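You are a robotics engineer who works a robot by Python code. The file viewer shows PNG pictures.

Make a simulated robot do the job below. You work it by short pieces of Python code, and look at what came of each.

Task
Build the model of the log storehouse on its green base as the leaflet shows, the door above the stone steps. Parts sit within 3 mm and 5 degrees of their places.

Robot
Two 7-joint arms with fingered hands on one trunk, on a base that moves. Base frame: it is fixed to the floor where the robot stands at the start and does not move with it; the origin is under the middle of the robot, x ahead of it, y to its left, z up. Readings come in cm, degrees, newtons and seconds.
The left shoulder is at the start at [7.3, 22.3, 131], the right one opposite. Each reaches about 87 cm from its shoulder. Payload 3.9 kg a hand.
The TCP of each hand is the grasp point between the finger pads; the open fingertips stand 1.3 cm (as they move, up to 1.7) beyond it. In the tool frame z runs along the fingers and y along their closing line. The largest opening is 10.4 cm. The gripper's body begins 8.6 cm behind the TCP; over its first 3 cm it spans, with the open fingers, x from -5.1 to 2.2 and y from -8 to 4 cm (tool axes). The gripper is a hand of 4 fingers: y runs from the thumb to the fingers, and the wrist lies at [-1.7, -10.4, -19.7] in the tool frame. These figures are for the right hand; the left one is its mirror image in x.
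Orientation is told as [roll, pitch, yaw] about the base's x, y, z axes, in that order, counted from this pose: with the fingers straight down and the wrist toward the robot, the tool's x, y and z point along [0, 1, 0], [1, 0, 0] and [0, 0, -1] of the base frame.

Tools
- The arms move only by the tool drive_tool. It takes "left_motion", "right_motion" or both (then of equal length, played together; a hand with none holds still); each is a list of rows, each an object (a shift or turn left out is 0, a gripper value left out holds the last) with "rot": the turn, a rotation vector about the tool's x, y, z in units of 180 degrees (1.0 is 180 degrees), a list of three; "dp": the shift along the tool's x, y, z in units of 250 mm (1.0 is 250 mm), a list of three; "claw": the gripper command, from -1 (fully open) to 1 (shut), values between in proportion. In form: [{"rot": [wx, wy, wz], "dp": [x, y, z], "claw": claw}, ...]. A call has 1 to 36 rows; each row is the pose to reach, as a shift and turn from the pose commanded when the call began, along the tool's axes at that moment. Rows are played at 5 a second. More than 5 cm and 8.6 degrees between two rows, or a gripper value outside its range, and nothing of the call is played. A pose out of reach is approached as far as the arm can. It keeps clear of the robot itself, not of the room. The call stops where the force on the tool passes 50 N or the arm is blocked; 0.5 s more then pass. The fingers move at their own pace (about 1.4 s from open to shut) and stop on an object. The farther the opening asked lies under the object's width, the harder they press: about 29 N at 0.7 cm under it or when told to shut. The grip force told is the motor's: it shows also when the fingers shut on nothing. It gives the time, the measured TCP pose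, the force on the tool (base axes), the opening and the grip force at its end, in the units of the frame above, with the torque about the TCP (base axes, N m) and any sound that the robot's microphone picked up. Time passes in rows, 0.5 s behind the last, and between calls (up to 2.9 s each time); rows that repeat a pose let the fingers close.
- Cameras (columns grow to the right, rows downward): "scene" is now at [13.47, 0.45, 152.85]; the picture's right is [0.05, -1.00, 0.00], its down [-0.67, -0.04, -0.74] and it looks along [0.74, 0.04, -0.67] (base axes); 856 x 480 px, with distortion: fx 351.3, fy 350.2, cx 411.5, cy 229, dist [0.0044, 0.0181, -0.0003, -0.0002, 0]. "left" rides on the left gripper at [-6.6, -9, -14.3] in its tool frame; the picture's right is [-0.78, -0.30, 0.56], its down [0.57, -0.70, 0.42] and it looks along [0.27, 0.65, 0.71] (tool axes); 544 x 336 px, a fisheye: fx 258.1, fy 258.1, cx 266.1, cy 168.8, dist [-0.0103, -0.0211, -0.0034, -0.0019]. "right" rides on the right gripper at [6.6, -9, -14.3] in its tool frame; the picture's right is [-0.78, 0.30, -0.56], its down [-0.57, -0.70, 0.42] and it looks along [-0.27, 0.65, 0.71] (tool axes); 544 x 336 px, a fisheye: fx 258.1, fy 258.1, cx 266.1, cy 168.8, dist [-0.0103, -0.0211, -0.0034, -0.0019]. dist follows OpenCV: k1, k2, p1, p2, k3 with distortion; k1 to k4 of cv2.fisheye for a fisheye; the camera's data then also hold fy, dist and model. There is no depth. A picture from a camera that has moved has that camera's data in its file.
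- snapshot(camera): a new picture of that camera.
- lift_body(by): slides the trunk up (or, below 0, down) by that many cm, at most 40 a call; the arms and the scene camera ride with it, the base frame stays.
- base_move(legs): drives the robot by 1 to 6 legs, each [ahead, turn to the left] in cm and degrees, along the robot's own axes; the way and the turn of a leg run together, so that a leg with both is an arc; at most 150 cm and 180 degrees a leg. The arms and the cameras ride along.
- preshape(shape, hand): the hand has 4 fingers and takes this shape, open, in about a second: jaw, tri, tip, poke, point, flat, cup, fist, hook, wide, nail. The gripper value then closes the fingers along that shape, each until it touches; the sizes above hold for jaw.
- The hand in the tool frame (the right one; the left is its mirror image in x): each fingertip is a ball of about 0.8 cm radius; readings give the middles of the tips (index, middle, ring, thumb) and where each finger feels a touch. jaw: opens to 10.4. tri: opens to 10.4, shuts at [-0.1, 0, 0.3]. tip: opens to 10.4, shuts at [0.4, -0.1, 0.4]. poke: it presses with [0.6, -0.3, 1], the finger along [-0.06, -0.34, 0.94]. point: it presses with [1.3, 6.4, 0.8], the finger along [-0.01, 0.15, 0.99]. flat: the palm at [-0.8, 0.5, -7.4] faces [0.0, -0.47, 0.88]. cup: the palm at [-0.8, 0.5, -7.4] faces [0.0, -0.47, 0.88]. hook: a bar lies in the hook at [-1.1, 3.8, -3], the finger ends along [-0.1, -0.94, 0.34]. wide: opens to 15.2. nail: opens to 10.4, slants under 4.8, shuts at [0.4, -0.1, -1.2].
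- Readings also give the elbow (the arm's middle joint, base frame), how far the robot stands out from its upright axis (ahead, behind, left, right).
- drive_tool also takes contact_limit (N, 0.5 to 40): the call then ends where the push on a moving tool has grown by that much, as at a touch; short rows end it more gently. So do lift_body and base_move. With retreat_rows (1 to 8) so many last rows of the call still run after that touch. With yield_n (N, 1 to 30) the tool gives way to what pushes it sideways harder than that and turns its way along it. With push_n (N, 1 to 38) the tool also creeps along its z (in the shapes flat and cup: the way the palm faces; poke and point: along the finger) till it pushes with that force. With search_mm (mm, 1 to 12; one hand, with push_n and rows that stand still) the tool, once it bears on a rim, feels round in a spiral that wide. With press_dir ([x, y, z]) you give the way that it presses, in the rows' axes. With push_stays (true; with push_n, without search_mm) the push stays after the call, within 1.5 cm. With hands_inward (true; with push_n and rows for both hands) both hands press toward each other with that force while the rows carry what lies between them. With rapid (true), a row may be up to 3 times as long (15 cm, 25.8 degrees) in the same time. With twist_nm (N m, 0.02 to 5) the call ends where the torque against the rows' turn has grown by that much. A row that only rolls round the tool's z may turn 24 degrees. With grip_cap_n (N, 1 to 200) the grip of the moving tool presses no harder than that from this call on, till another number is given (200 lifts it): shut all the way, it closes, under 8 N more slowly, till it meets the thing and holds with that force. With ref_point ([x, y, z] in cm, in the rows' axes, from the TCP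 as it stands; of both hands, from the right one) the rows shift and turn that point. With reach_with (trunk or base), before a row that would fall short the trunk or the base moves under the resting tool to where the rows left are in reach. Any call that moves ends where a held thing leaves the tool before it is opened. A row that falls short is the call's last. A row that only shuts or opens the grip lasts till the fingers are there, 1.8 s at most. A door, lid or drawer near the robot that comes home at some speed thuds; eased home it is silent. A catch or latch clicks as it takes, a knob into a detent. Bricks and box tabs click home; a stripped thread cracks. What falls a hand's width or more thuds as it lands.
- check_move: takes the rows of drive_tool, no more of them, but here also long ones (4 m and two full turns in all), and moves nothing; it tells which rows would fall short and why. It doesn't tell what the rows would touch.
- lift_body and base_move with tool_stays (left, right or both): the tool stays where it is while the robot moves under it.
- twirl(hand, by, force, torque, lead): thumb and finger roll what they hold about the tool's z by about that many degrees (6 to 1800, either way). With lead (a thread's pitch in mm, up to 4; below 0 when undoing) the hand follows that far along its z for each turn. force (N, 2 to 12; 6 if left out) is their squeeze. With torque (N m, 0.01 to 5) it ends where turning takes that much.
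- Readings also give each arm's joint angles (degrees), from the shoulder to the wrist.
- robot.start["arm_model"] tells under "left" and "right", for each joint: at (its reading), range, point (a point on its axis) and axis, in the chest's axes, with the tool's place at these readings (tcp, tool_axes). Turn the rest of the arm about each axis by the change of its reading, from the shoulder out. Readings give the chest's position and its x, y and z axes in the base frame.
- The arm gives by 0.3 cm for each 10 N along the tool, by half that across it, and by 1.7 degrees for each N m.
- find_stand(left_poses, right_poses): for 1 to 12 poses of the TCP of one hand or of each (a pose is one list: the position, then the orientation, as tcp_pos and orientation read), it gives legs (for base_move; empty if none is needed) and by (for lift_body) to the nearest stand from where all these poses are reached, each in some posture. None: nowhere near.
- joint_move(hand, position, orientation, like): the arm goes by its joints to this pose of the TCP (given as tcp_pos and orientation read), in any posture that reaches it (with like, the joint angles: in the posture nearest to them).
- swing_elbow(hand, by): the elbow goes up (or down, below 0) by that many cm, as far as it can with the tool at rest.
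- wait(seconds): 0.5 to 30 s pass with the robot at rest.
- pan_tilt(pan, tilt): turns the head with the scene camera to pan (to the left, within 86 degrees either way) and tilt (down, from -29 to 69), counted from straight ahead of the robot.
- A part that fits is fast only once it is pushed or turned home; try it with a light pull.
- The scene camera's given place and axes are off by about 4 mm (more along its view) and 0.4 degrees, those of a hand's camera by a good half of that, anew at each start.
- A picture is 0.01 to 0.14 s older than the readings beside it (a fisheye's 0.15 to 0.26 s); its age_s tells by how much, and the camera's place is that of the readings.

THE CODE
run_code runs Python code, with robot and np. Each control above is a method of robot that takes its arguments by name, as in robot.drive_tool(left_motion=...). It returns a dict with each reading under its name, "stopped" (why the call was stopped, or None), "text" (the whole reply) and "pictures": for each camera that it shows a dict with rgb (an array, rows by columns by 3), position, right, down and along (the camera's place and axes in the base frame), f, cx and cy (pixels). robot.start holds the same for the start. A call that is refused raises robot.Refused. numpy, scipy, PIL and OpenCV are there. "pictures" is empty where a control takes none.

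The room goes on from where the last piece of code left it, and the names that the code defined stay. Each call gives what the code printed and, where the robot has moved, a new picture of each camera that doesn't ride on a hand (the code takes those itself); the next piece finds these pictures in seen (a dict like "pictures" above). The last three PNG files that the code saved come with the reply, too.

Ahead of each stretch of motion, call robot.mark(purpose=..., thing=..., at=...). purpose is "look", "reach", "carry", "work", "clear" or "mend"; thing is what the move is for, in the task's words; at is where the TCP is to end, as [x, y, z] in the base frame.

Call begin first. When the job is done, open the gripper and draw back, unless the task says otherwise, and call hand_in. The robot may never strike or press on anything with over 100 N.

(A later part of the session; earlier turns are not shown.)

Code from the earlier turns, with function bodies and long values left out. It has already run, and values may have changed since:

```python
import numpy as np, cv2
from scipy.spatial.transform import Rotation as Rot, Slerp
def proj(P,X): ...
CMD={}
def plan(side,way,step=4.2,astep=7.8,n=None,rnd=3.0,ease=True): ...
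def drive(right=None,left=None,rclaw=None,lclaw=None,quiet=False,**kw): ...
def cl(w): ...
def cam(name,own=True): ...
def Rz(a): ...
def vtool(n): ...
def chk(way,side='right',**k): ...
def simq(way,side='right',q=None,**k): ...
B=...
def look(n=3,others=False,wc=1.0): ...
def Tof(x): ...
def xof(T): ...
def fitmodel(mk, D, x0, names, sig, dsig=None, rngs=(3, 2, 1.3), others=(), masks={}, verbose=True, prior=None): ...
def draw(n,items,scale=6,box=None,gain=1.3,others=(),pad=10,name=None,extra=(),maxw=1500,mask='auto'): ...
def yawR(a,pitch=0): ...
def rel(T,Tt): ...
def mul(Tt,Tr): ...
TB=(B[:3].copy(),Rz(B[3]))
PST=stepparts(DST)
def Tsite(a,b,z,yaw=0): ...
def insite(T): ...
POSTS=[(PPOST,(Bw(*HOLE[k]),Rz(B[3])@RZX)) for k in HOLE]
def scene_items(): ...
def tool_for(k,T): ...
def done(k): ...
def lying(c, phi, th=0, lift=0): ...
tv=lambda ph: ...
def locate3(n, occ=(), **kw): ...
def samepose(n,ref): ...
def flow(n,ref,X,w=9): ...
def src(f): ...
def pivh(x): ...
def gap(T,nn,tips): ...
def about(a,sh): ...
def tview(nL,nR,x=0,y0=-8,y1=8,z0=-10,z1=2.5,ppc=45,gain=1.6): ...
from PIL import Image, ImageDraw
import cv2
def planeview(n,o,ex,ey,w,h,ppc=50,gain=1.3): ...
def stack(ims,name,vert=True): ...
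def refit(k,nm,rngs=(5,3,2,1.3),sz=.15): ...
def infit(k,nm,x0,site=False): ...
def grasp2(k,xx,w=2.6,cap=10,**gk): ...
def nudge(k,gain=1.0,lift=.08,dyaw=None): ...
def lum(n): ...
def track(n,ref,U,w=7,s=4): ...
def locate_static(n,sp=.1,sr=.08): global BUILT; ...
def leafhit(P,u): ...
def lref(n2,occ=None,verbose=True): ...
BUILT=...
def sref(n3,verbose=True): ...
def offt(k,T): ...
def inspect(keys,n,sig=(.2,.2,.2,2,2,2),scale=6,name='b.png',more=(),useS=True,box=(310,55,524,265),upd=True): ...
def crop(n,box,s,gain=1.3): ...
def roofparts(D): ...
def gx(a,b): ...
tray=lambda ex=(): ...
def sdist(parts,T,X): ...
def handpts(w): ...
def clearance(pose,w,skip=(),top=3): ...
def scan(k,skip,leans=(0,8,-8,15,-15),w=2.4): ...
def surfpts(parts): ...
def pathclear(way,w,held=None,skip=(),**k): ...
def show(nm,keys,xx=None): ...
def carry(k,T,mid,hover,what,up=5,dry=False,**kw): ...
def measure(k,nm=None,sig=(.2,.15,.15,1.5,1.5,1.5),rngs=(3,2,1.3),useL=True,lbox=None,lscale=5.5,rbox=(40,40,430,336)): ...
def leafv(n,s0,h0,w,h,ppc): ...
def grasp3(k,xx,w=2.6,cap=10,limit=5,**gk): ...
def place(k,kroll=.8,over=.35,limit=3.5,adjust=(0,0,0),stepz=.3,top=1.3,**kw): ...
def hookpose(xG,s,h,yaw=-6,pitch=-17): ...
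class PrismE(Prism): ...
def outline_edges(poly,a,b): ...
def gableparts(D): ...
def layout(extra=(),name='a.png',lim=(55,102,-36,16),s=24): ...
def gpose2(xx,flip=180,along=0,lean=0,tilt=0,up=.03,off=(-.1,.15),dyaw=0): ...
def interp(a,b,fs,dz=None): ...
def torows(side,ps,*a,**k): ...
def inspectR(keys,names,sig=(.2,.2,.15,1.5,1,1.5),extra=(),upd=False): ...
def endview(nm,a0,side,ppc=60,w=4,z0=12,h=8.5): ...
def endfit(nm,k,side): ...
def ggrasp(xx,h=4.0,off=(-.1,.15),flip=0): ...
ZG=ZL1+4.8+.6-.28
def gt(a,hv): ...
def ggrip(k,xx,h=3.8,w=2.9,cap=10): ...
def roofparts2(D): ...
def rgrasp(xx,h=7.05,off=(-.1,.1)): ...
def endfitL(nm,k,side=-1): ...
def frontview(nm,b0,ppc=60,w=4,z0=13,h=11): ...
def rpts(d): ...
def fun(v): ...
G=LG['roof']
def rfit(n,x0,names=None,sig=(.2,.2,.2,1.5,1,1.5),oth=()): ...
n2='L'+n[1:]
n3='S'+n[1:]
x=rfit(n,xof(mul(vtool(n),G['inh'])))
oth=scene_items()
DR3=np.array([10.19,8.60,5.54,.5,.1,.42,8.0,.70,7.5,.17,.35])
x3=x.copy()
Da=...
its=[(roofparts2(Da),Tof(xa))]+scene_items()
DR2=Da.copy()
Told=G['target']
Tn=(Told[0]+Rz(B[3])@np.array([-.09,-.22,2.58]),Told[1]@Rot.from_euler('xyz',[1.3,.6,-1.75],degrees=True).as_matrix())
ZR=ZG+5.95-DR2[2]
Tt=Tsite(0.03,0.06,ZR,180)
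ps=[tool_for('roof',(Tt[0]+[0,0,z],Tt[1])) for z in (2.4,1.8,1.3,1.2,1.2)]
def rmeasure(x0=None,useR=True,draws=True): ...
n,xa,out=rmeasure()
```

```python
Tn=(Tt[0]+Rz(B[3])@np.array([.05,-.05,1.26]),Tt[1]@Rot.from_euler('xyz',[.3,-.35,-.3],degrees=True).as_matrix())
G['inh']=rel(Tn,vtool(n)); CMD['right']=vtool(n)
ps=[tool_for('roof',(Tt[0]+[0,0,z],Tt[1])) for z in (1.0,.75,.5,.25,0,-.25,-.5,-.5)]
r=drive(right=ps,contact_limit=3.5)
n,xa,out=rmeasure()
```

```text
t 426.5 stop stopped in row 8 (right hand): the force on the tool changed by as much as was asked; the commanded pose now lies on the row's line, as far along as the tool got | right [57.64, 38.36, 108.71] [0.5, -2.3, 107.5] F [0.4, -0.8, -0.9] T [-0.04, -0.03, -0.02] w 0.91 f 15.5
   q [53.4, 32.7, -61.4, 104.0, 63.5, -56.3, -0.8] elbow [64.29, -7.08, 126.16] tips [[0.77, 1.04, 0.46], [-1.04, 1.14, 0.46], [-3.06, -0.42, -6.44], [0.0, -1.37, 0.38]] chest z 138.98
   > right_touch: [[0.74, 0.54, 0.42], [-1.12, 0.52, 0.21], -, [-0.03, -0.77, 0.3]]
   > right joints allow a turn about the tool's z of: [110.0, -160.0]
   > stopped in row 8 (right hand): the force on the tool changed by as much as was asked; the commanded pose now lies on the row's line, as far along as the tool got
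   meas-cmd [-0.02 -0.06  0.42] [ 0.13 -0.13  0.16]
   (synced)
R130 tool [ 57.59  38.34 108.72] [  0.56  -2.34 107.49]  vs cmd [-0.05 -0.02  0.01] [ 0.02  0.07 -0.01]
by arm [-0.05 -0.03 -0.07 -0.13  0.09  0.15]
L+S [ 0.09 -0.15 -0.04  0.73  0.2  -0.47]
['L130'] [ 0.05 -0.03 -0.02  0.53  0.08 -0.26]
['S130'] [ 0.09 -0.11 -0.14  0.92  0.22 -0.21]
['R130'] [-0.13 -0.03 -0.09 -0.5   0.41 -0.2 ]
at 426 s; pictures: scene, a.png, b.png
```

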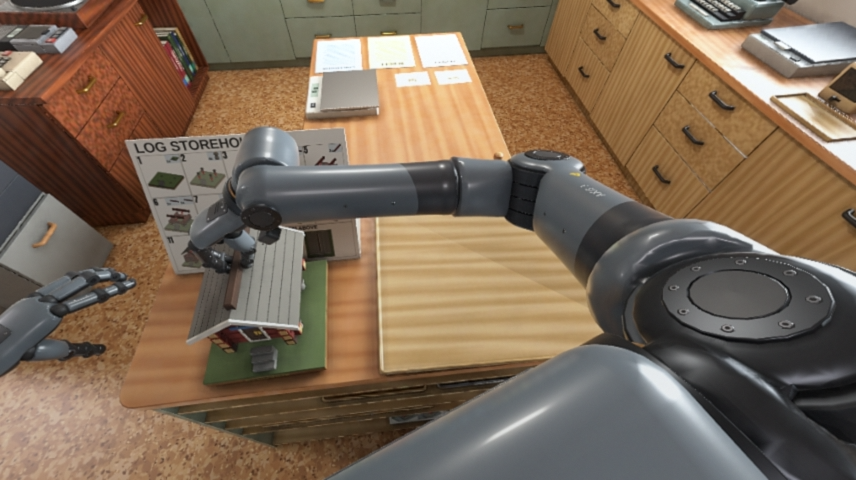

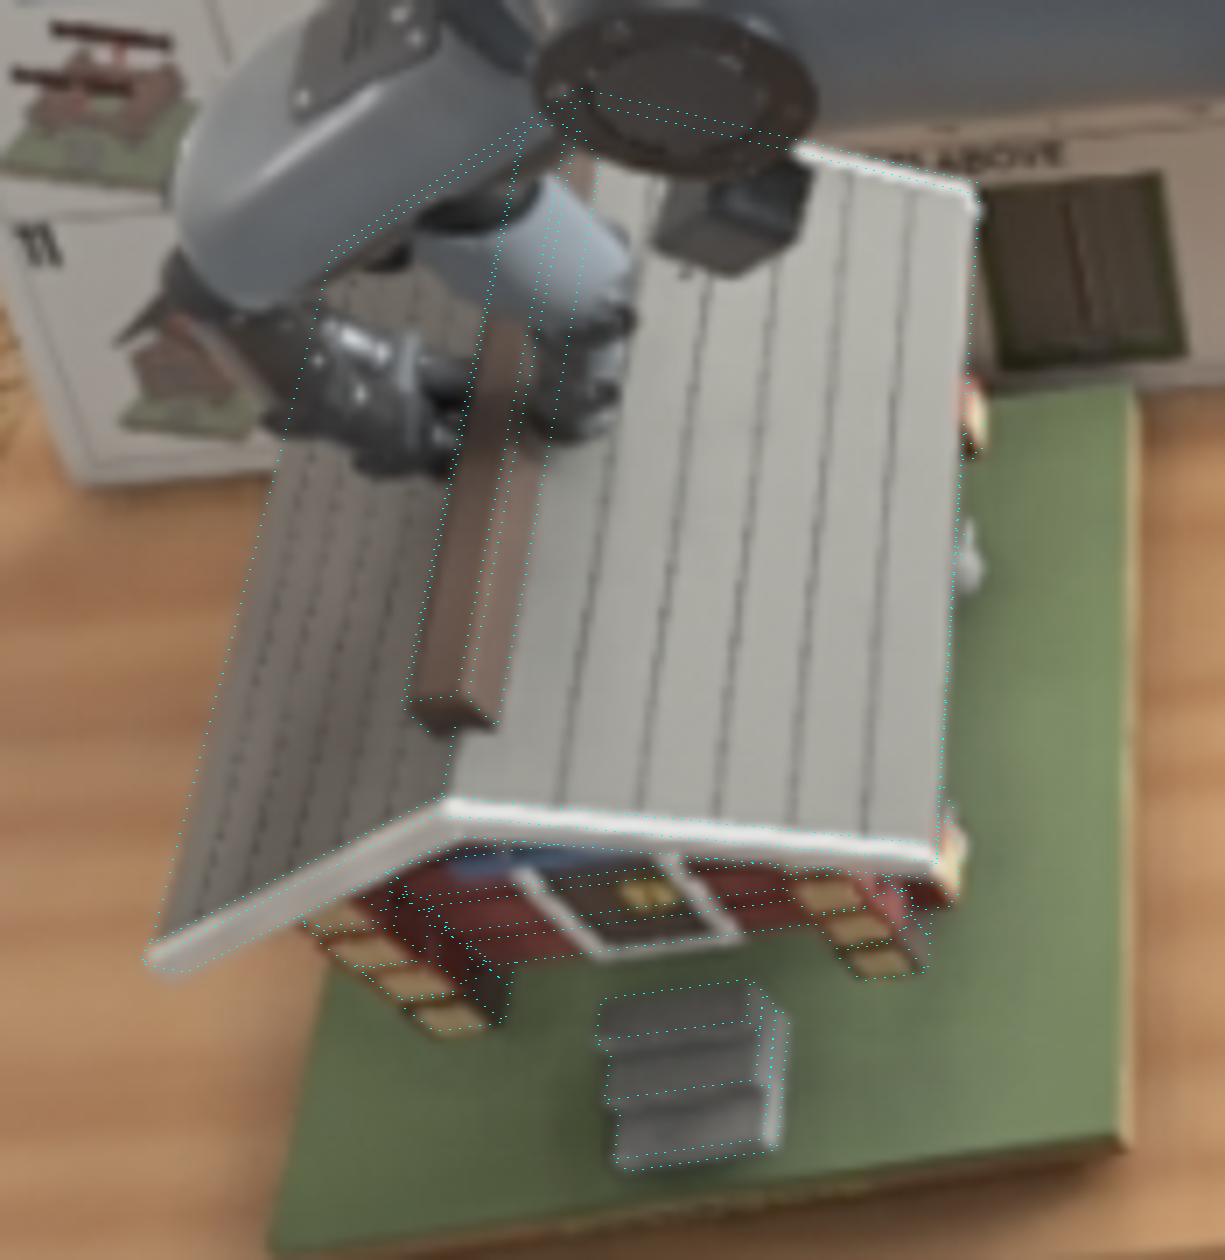

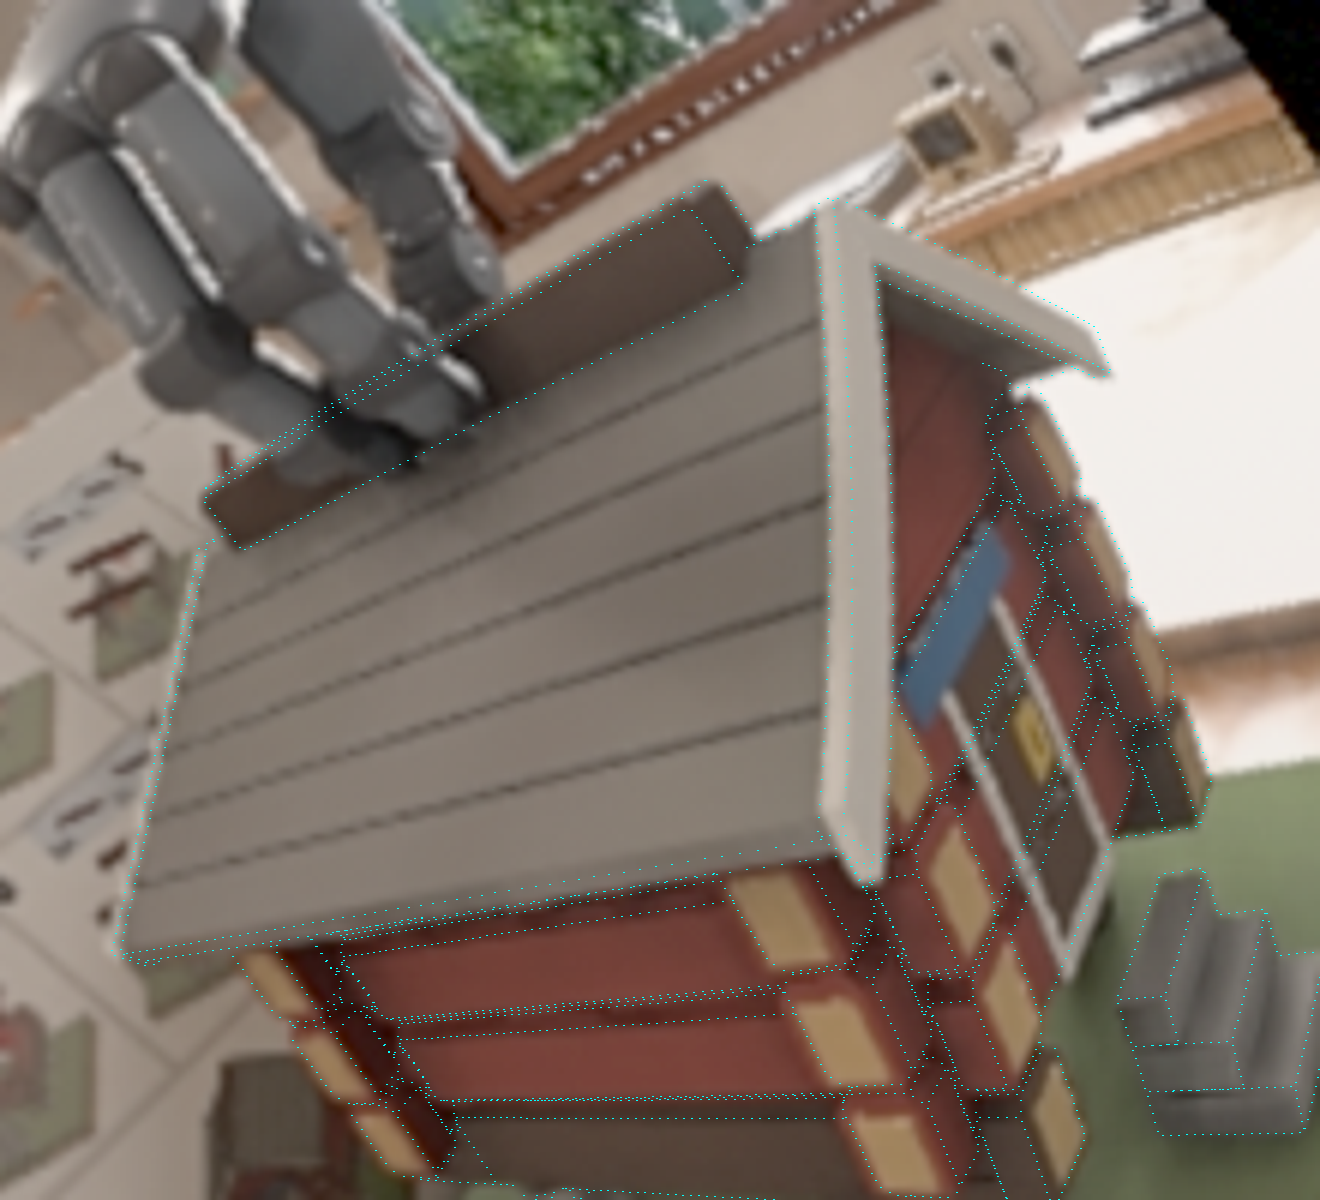

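```python
done('roof')
p,R=CMD['right']; pe=np.array([63.,4,110]); Re=yawR(82,0)
way=[(p+[0,0,4.2],R),(np.array([61,22,113.]),yawR(97)),(pe,Re)]
pathclear(way,2.8,rnd=2); print(chk(way,rnd=2)); print(simq(way,rnd=2)[::3].round(0))
ps,ii=plan('right',way,rnd=2); ps=ps+[ps[-1]]; ii=np.r_[ii,ii[-1]]
robot.mark(purpose='clear',thing='roof',at=pe.tolist())
r=drive(right=[(p,R)],rclaw=cl(2.8))
n=look(others=False,n=3); print(r['text'][:0])
```

```text
clear [(0.6, 'roof', 'index', '0/28'), (4.7, 'g2', 'index', '0/28'), (5.0, 'g1', 'middle', '0/28'), (6.0, 'K', 'thumb', '0/28'), (6.2, 'F', 'middle', '0/28')]
right hand would fall short: row 11, 12 (row 11: the arm would meet the robot's body; short by 1.0 cm and 1.0 degrees; another posture of the arm reaches the last pose; with reach_with the robot looks for a place from which the rows are in reach)
right fingertips at the last pose, as now bent (base frame): [[62.4, 5.3, 109.6], [64.3, 5.0, 109.6], [65.9, 3.3, 116.4], [62.8, 2.7, 109.7]]
[[  54.   33.  -60.  105.   64.  -58.   -0.    0.   65.   -7.  127.]
 [  47.   50.  -54.  124.   64.  -61.    7.    0.   65.  -16.  128.]
 [  31.   72.  -45.  140.   64.  -54.   10.    0.   62.  -27.  132.]
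 [  -6.   -8.    2.  142.   25. -113.  -43.    1.   36.   -9.  110.]]
t 427.9 stop None | right [57.62, 38.37, 108.72] [0.6, -2.3, 107.6] F [0.1, 0.2, 0.2] T [0.01, -0.01, 0.03] w 2.75 f 0.0
   q [53.3, 32.7, -61.3, 104.0, 63.5, -56.3, -0.9] elbow [64.29, -7.08, 126.16] tips [[0.88, 2.02, 0.41], [-1.16, 2.23, 0.46], [-3.0, -0.75, -5.49], [-0.03, -2.26, 0.28]] chest z 138.98
   > left_mean force: [0.06, -0.07, -0.02]
   > right_mean force: [0.14, -0.12, -0.05]
   > right joints allow a turn about the tool's z of: [110.0, -160.0]
   meas-cmd [0.   0.02 0.01] [-0.05  0.02  0.11]
R131 tool [ 57.56  38.35 108.73] [  0.59  -2.39 107.52]  vs cmd [-0.06  0.    0.01] [0.03 0.04 0.03]
at 428 s; pictures: scene
```

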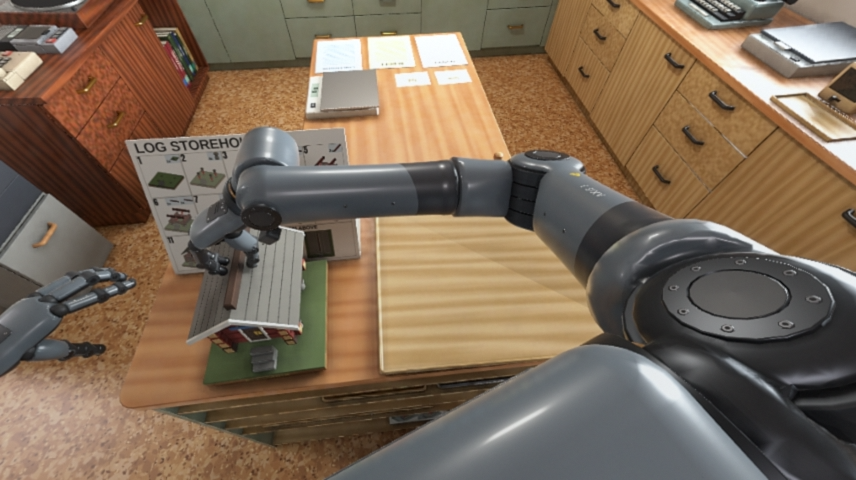

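```python
p,R=CMD['right']; pe=np.array([69.,7,106]); Re=yawR(92,0)
way=[(p+[0,0,4.2],R),(np.array([63,22,112.]),yawR(100)),(pe,Re)]
pathclear(way,2.8,rnd=2); t_=chk(way,rnd=2); print(t_); print(simq(way,rnd=2)[::3].round(0)); assert 'every row is in reach' in t_
ps,ii=plan('right',way,rnd=2); ps=ps+[ps[-1]]*2; ii=np.r_[ii,ii[-1],ii[-1]]
robot.mark(purpose='clear',thing='roof',at=pe.tolist())
r=drive(right=ps,rclaw=[cl(2.8) if i<1.2 else -1 for i in ii])
n,xa,out=rmeasure(x0=xof(BUILT['roof'][1]),useR=False)
stack([crop(n,(0,0,544,336),2.6,1.3)],'c.png')
```

```text
clear [(0.6, 'roof', 'index', '0/28'), (4.7, 'g2', 'index', '0/28'), (5.0, 'g1', 'middle', '0/28'), (6.0, 'K', 'thumb', '0/28'), (6.2, 'F', 'middle', '0/28')]
every row is in reach
right fingertips at the last pose, as now bent (base frame): [[68.1, 9.1, 105.6], [70.0, 9.3, 105.6], [72.0, 6.5, 111.5], [69.1, 4.8, 105.7]]
[[ 54.  33. -60. 105.  65. -58.  -0.   0.  65.  -7. 127.]
 [ 46.  51. -53. 123.  67. -60.   2.   0.  65. -17. 128.]
 [ 31.  73. -45. 133.  72. -51.  -3.   0.  62. -28. 132.]
 [ 18.  90. -41. 133.  83. -36. -15.   0.  58. -33. 138.]]
t 430.6 stop None | right [69.09, 7.08, 106.11] [-0.2, 0.1, 92.0] F [-0.2, 0.4, -0.1] T [-0.02, 0.02, 0.02] w 9.46 f 0.1
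   q [15.8, 89.8, -39.4, 132.3, 83.2, -35.8, -15.9] elbow [57.75, -33.41, 138.03] tips [[1.19, 5.96, 0.33], [-1.15, 6.03, 0.35], [-3.07, -0.77, -5.42], [-0.07, -6.0, 0.16]] chest z 139.06
   > left_mean force: [0.18, -0.24, 0.28]
   > right_mean force: [0.21, -0.39, -0.4]
   > right joints allow a turn about the tool's z of: [110.0, -190.0]
   meas-cmd [0.09 0.08 0.11] [-0.09 -0.2   0.  ]
R132 tool [ 69.14   7.06 106.06] [-0.25 -0.01 92.08]  vs cmd [0.14 0.06 0.06] [ 0.02 -0.25  0.08]
by arm [ 0.09 -0.15 -0.04  0.73  0.2  -0.47]
L+S [ 0.06 -0.12 -0.04  0.72  0.09 -0.32]
['L132'] [ 0.01 -0.01 -0.03  0.43 -0.02 -0.2 ]
['S132'] [ 0.09 -0.09 -0.16  0.92  0.25 -0.08]
at 432 s; pictures: scene, a.png, b.png, c.png
```

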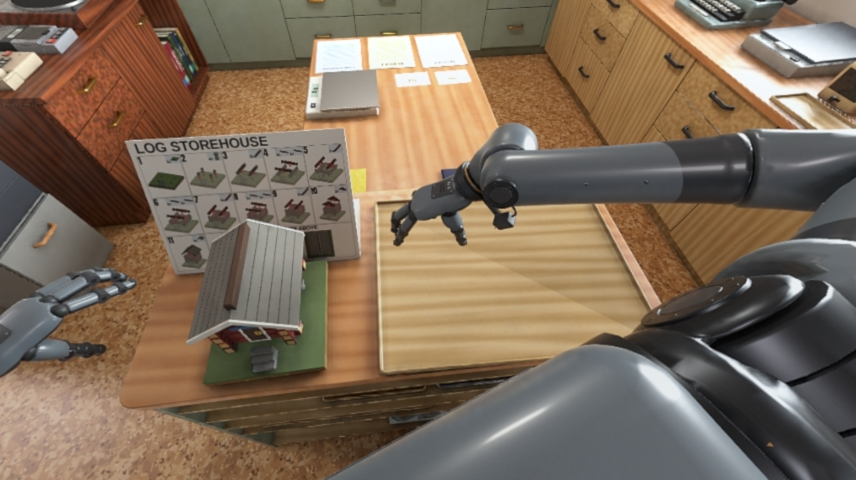

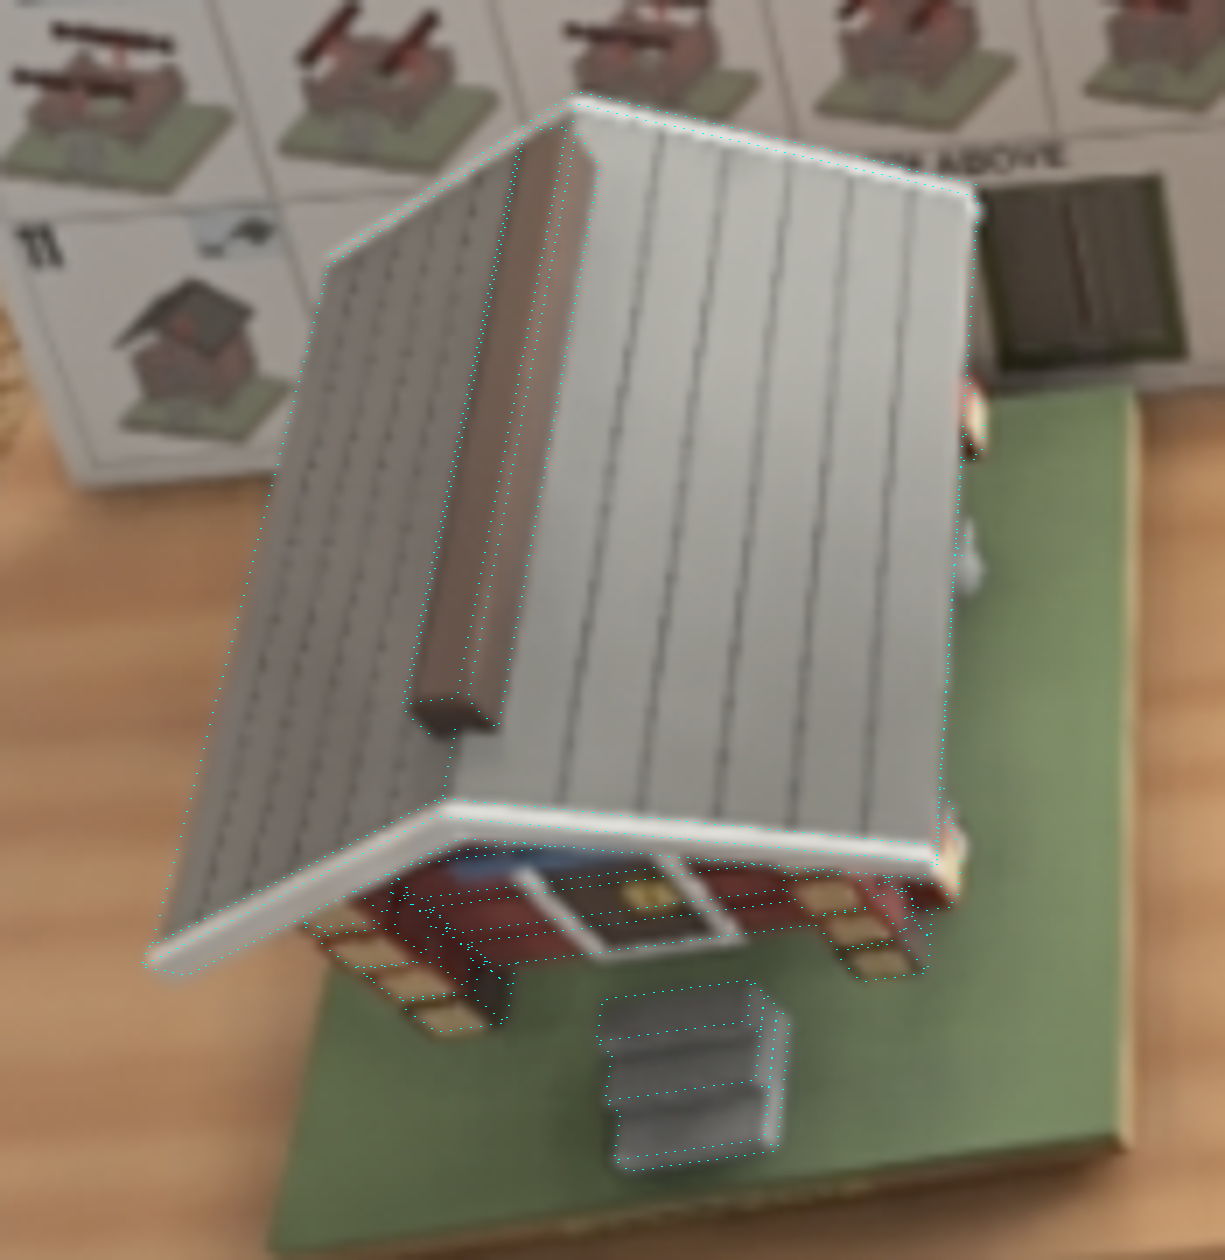

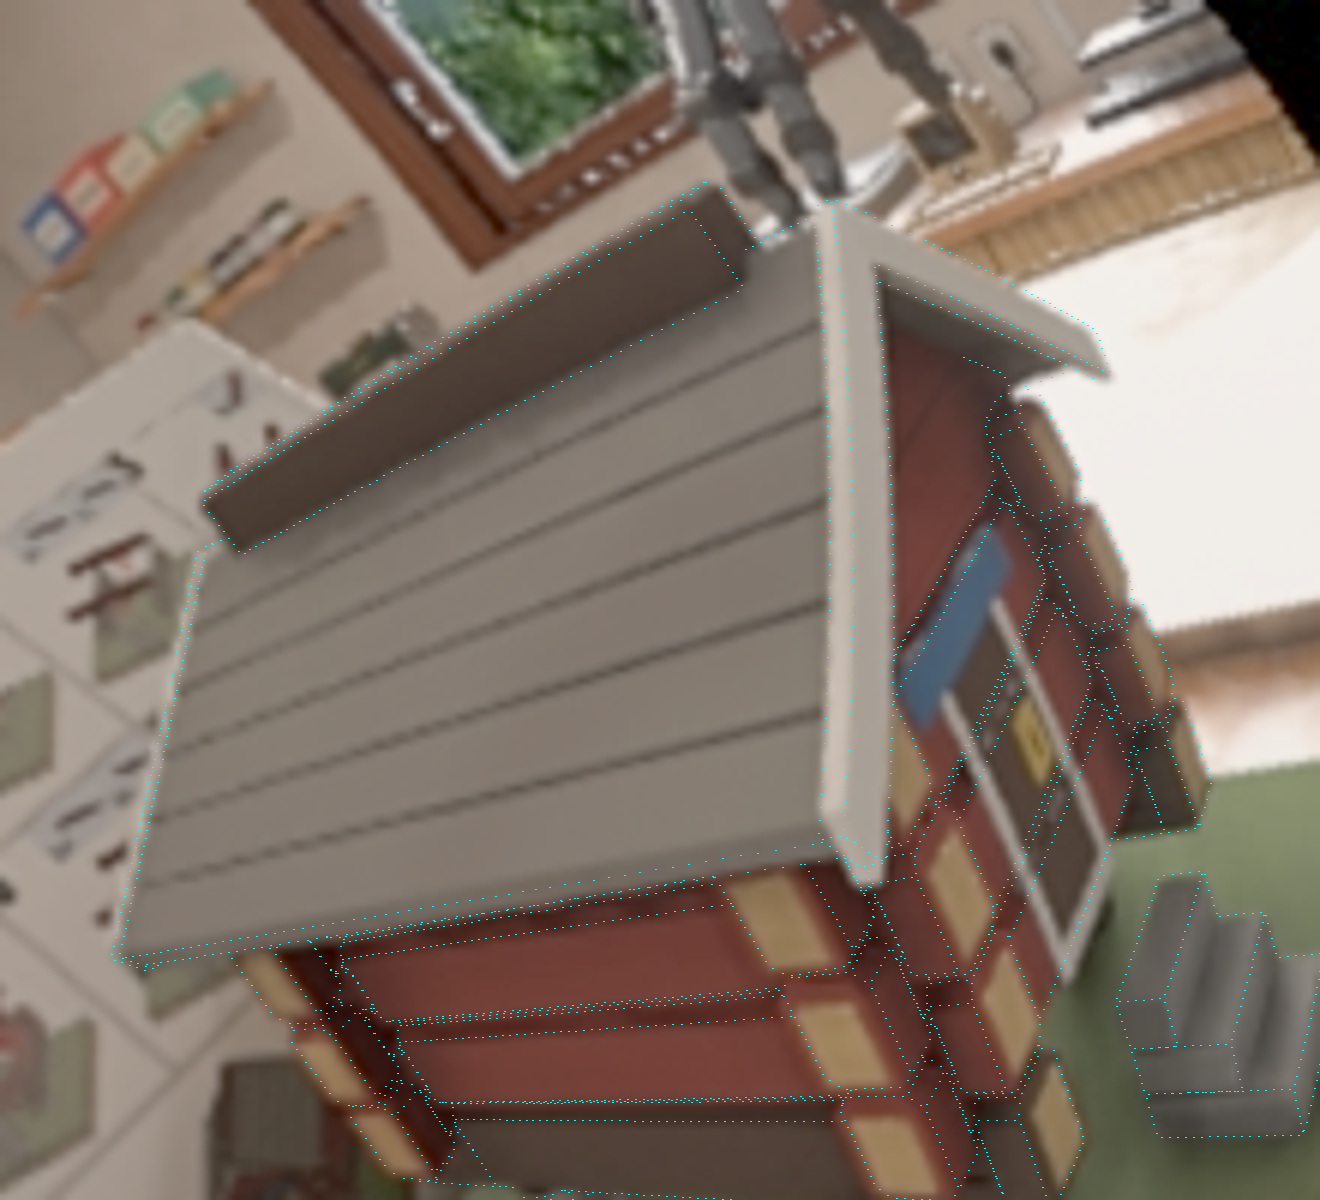

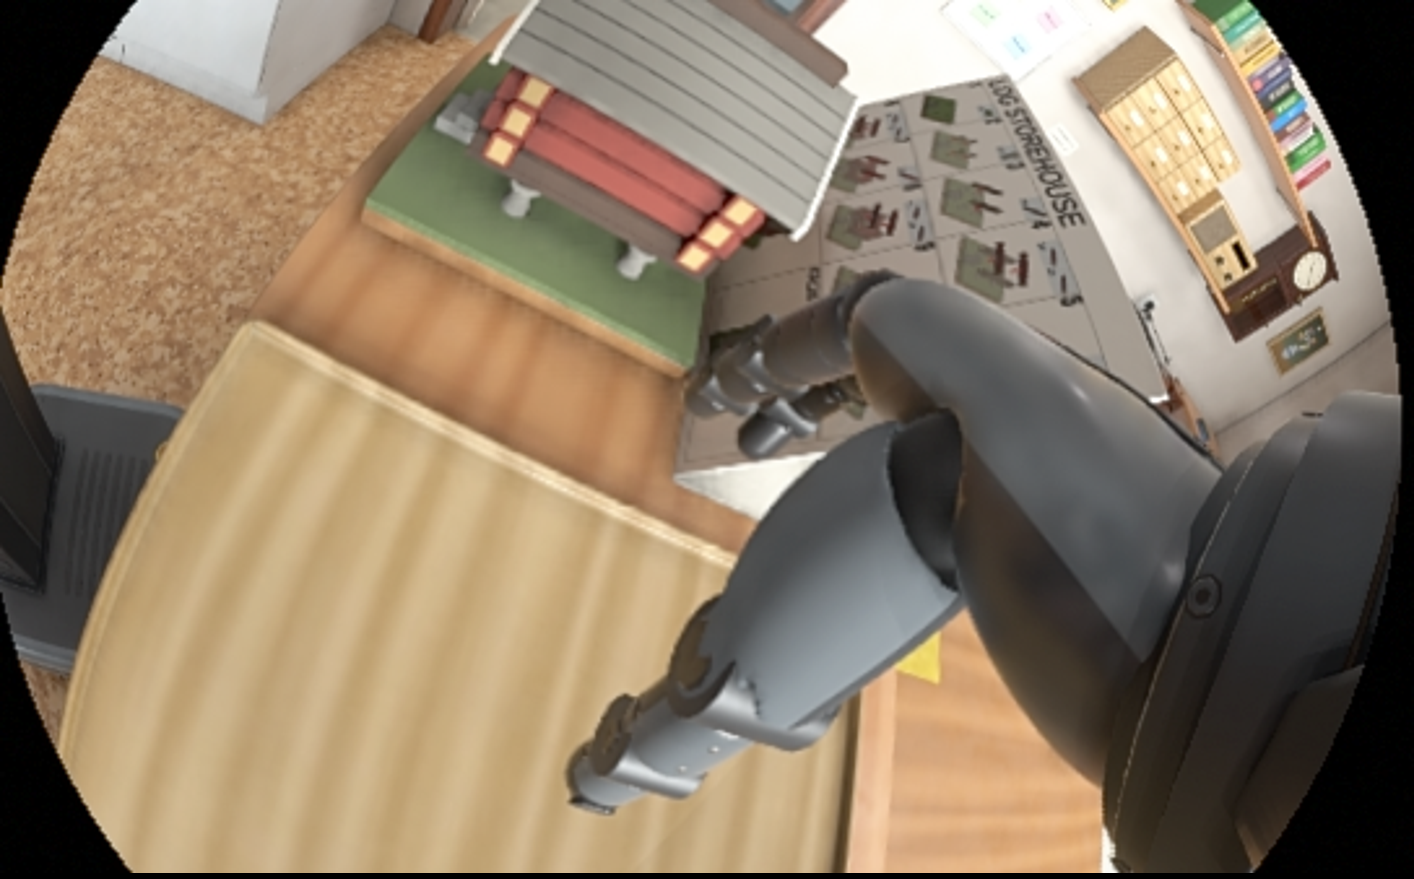

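```python
BUILT['roof']=(G['parts'],G['now']); rf=BUILT.pop('roof')
locate3(n,[rf]); BUILT['roof']=rf
oth=[v for k,v in BUILT.items() if k!='roof']+[(PST,TB)]+POSTS
for names in ([n],[n,'L'+n[1:],'S'+n[1:]]):
    xb_,_=fitmodel(roofparts2,DR2,xof(rf[1]),names,(.2,.1,.1,.7,.7,.7),rngs=(2,1.5,1.3,1.2),others=oth,verbose=False); print(names,insite(Tof(xb_)).round(2),'seat z',round(ZR,2))
for k_ in 'IMHDJE':
    a_=endfit(n,k_,-1); b_=endfit('L'+n[1:],k_,1); print(k_,'right end',[float(v) for v in a_],'left end',[float(v) for v in b_],'b=',round((a_[1]+b_[1])/2,2))
for k_ in ('dk1','A','G','F','dk2','C','B','K'): print(k_,endfitL('S'+n[1:],k_),endfitL('L'+n[1:],k_) if k_ in ('dk1','A','G') else '', insite(BUILT[k_][1]).round(2))
draw(n,scene_items(),7,box=(150,0,345,150),name='a.png',gain=1.3)
o=np.array([112,62,89.0])
def pv(nm_):
    P=cam(nm_); ppc=7; U,V=np.meshgrid(np.arange(0,108,1/ppc),np.arange(0,76,1/ppc)); W=o+U.reshape(-1,1)*[0,-1.,0]+V.reshape(-1,1)*[-1.,0,0]
    uv=proj(P,W).reshape(U.shape+(2,)).astype(np.float32); I=Image.fromarray(cv2.remap(P['rgb'],uv[...,0],uv[...,1],cv2.INTER_CUBIC)); D_=ImageDraw.Draw(I)
    for a in range(0,108,5):
        for b in range(0,76,5): D_.ellipse([a*ppc-1.5,b*ppc-1.5,a*ppc+1.5,b*ppc+1.5],fill=(0,255,255))
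    return I
stack([pv('S0'),pv('S'+n[1:])],'b.png',vert=False)
```

```text
coarse [ 0.2  0.1 -0.1] R132 loc shift [-0.04  0.02 -0.02] rot [0.03 0.04 0.01] sd [0.06 0.05 0.05] n 42 651 rms 0.37
['R132'] [  -0.01    0.04   11.38   -0.     -0.22 -179.37] seat z 11.55
['R132', 'L132', 'S132'] [  0.06   0.01  11.43   0.24  -0.36 179.91] seat z 11.55
I right end [6.82, 0.01] left end [7.05, 0.14] b= 0.08
M right end [6.84, 0.09] left end [7.38, 0.12] b= 0.1
H right end [6.92, 0.15] left end [7.43, 0.06] b= 0.1
D right end [-7.11, -0.02] left end [-6.98, 0.17] b= 0.08
J right end [-7.05, -0.03] left end [-6.96, 0.18] b= 0.08
E right end [-7.04, 0.28] left end [-6.88, 0.09] b= 0.18
dk1 (-0.14, 0.05) (-0.04, 0.05) [ 0.07  5.53  3.78  0.08 -0.03 -0.25]
A (0.02, 0.04) (0.06, 0.05) [ 0.09  5.56  6.19  0.75 -0.03  0.17]
G (-0.02, 0.1) (0.06, 0.11) [   0.07    5.56    8.61    0.15   -0.1  -179.96]
F (0.58, 1.04)  [  0.22   5.51  11.02   1.14  -0.21 179.97]
dk2 (-0.25, -0.02)  [ -0.13  -5.49   3.84   1.46   0.06 179.73]
C (-0.04, 0.02)  [-0.11 -5.47  6.25 -1.57 -0.08  0.29]
B (-0.04, 0.03)  [-0.08 -5.41  8.65 -0.58 -0.32  0.53]
K (0.46, -0.01)  [   0.     -5.49   11.08    0.92   -0.39 -179.62]
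at 432 s; pictures: a.png, b.png
```

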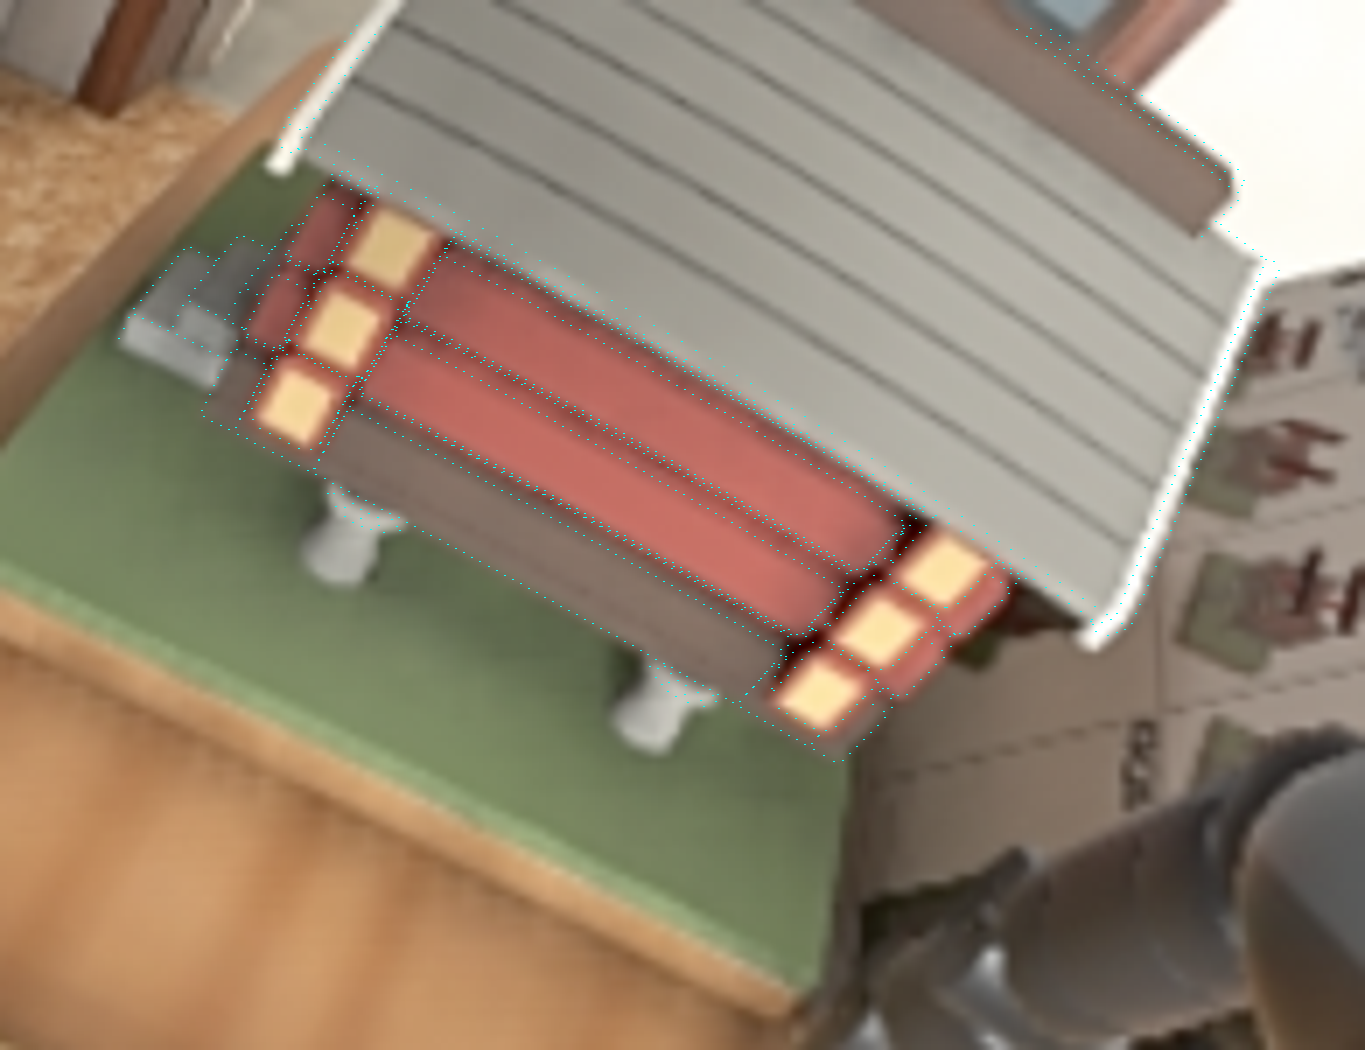

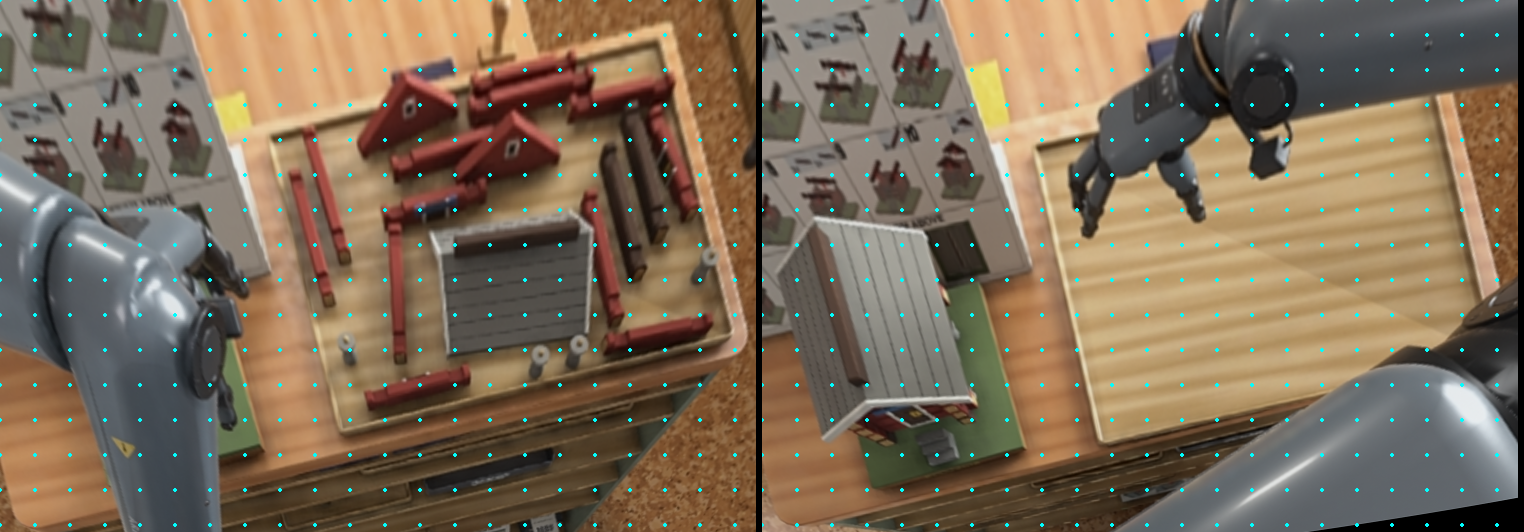

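```python
inspectR(['dk2','C','B'],[n],sig=(.2,.1,.08,1,.5,.7))
pl,Rl=CMD['left']; pe=pl+np.array([-8.,6,3])
wl=[(pe,Rl)]; t_=chk(wl,side='left'); print(t_); assert 'every row is in reach' in t_
ps,_=plan('left',wl); robot.mark(purpose='clear',thing='log storehouse',at=pe.round(1).tolist())
r=drive(left=ps+[ps[-1]]*2)
nf=look(others=True,n=4); sref('S'+nf[1:],verbose=False)
xb_,_=fitmodel(roofparts2,DR2,xof(BUILT['roof'][1]),['S'+nf[1:]],(.15,.15,.1,1.,1,1.),rngs=(1.5,1.3,1.2),others=oth,verbose=False); print('roof',offt('roof',Tof(xb_)))
stack([crop('L'+nf[1:],(230,20,500,280),4.5,1.5)],'a.png')
```

```text
dk2 at [ -0.12  -5.52   3.85   2.13   0.11 179.69]
C at [-0.09 -5.51  6.27 -1.53 -0.11  0.33]
B at [-0.09 -5.42  8.71 -0.62 -0.08  0.11]
every row is in reach
left fingertips at the last pose, as now bent (base frame): [[44.2, 59.9, 111.2], [45.0, 62.1, 111.2], [45.5, 64.4, 111.5], [35.3, 64.1, 104.2]]
t 435.3 stop None | left [39.73, 62.55, 107.91] [0.1, -36.6, -18.2] F [-0.1, -0.4, 0.1] T [0.04, 0.0, 0.0] w 10.41 f 0.1
   q [0.1, 25.2, 35.6, 96.5, 93.2, -87.9, -68.0] elbow [8.17, 37.79, 113.42] tips [[-1.17, 5.83, 0.31], [1.07, 5.99, 0.37], [3.49, 6.0, 0.02], [-0.02, -6.02, 0.11]] chest z 139.06
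   > left_mean force: [0.07, 0.44, -0.17]
   > right_mean force: [-0.19, 0.0, -0.16]
   > left joints allow a turn about the tool's z of: [130.0, -290.0]
   meas-cmd [-0.27  0.14  0.09] [ 0.   -0.25 -0.11]
R133 tool [ 69.13   7.06 106.07] [-0.25 -0.01 92.08]  vs cmd [0.06 0.02 0.01] [0.01 0.   0.  ]
roof [ 0.08 -0.09 -0.15  0.9   0.25 -0.07]
at 436 s; pictures: scene, a.png
```

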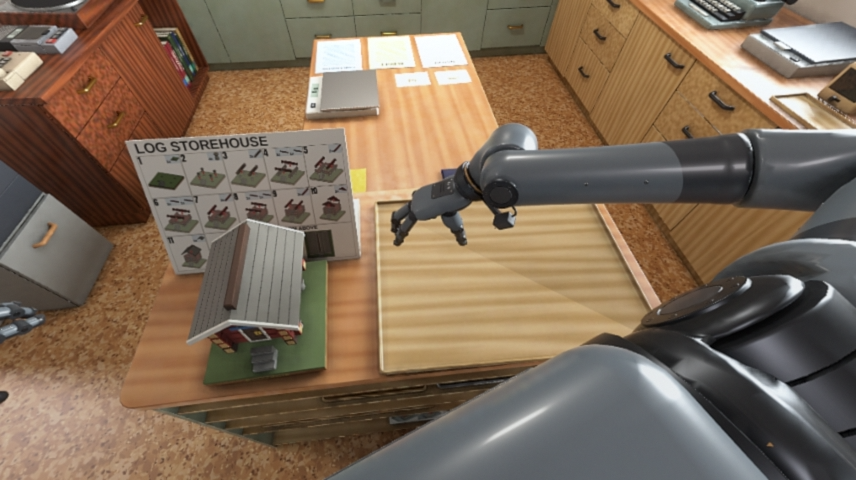

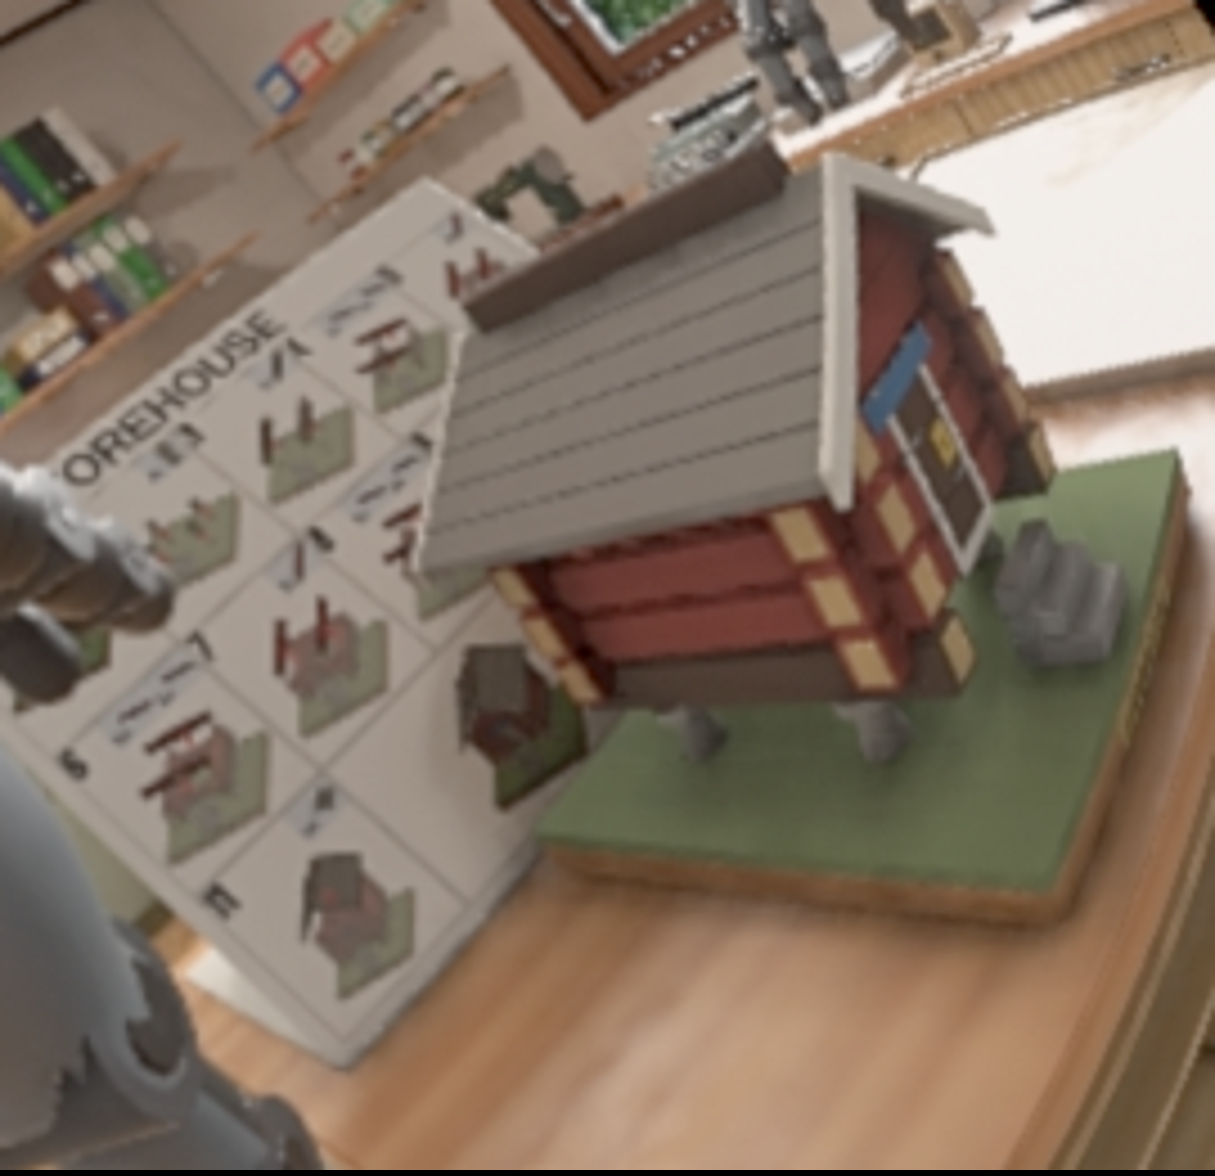

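```python
from PIL import Image
r = robot.snapshot(camera="scene")
p = r["pictures"]["scene"]
im = Image.fromarray(np.asarray(p["rgb"]).astype(np.uint8))
im.resize((im.width*2, im.height*2), Image.LANCZOS).save("final_scene.png")
print(r["text"][:1500])
for c in ("right","left"):
    rr = robot.snapshot(camera=c)
    q = rr["pictures"][c]
    i2 = Image.fromarray(np.asarray(q["rgb"]).astype(np.uint8))
    i2.resize((i2.width*2, i2.height*2), Image.LANCZOS).save(f"final_{c}.png")
```

```text
taken
at 439 s; pictures: final_scene.png, final_right.png, final_left.png
```

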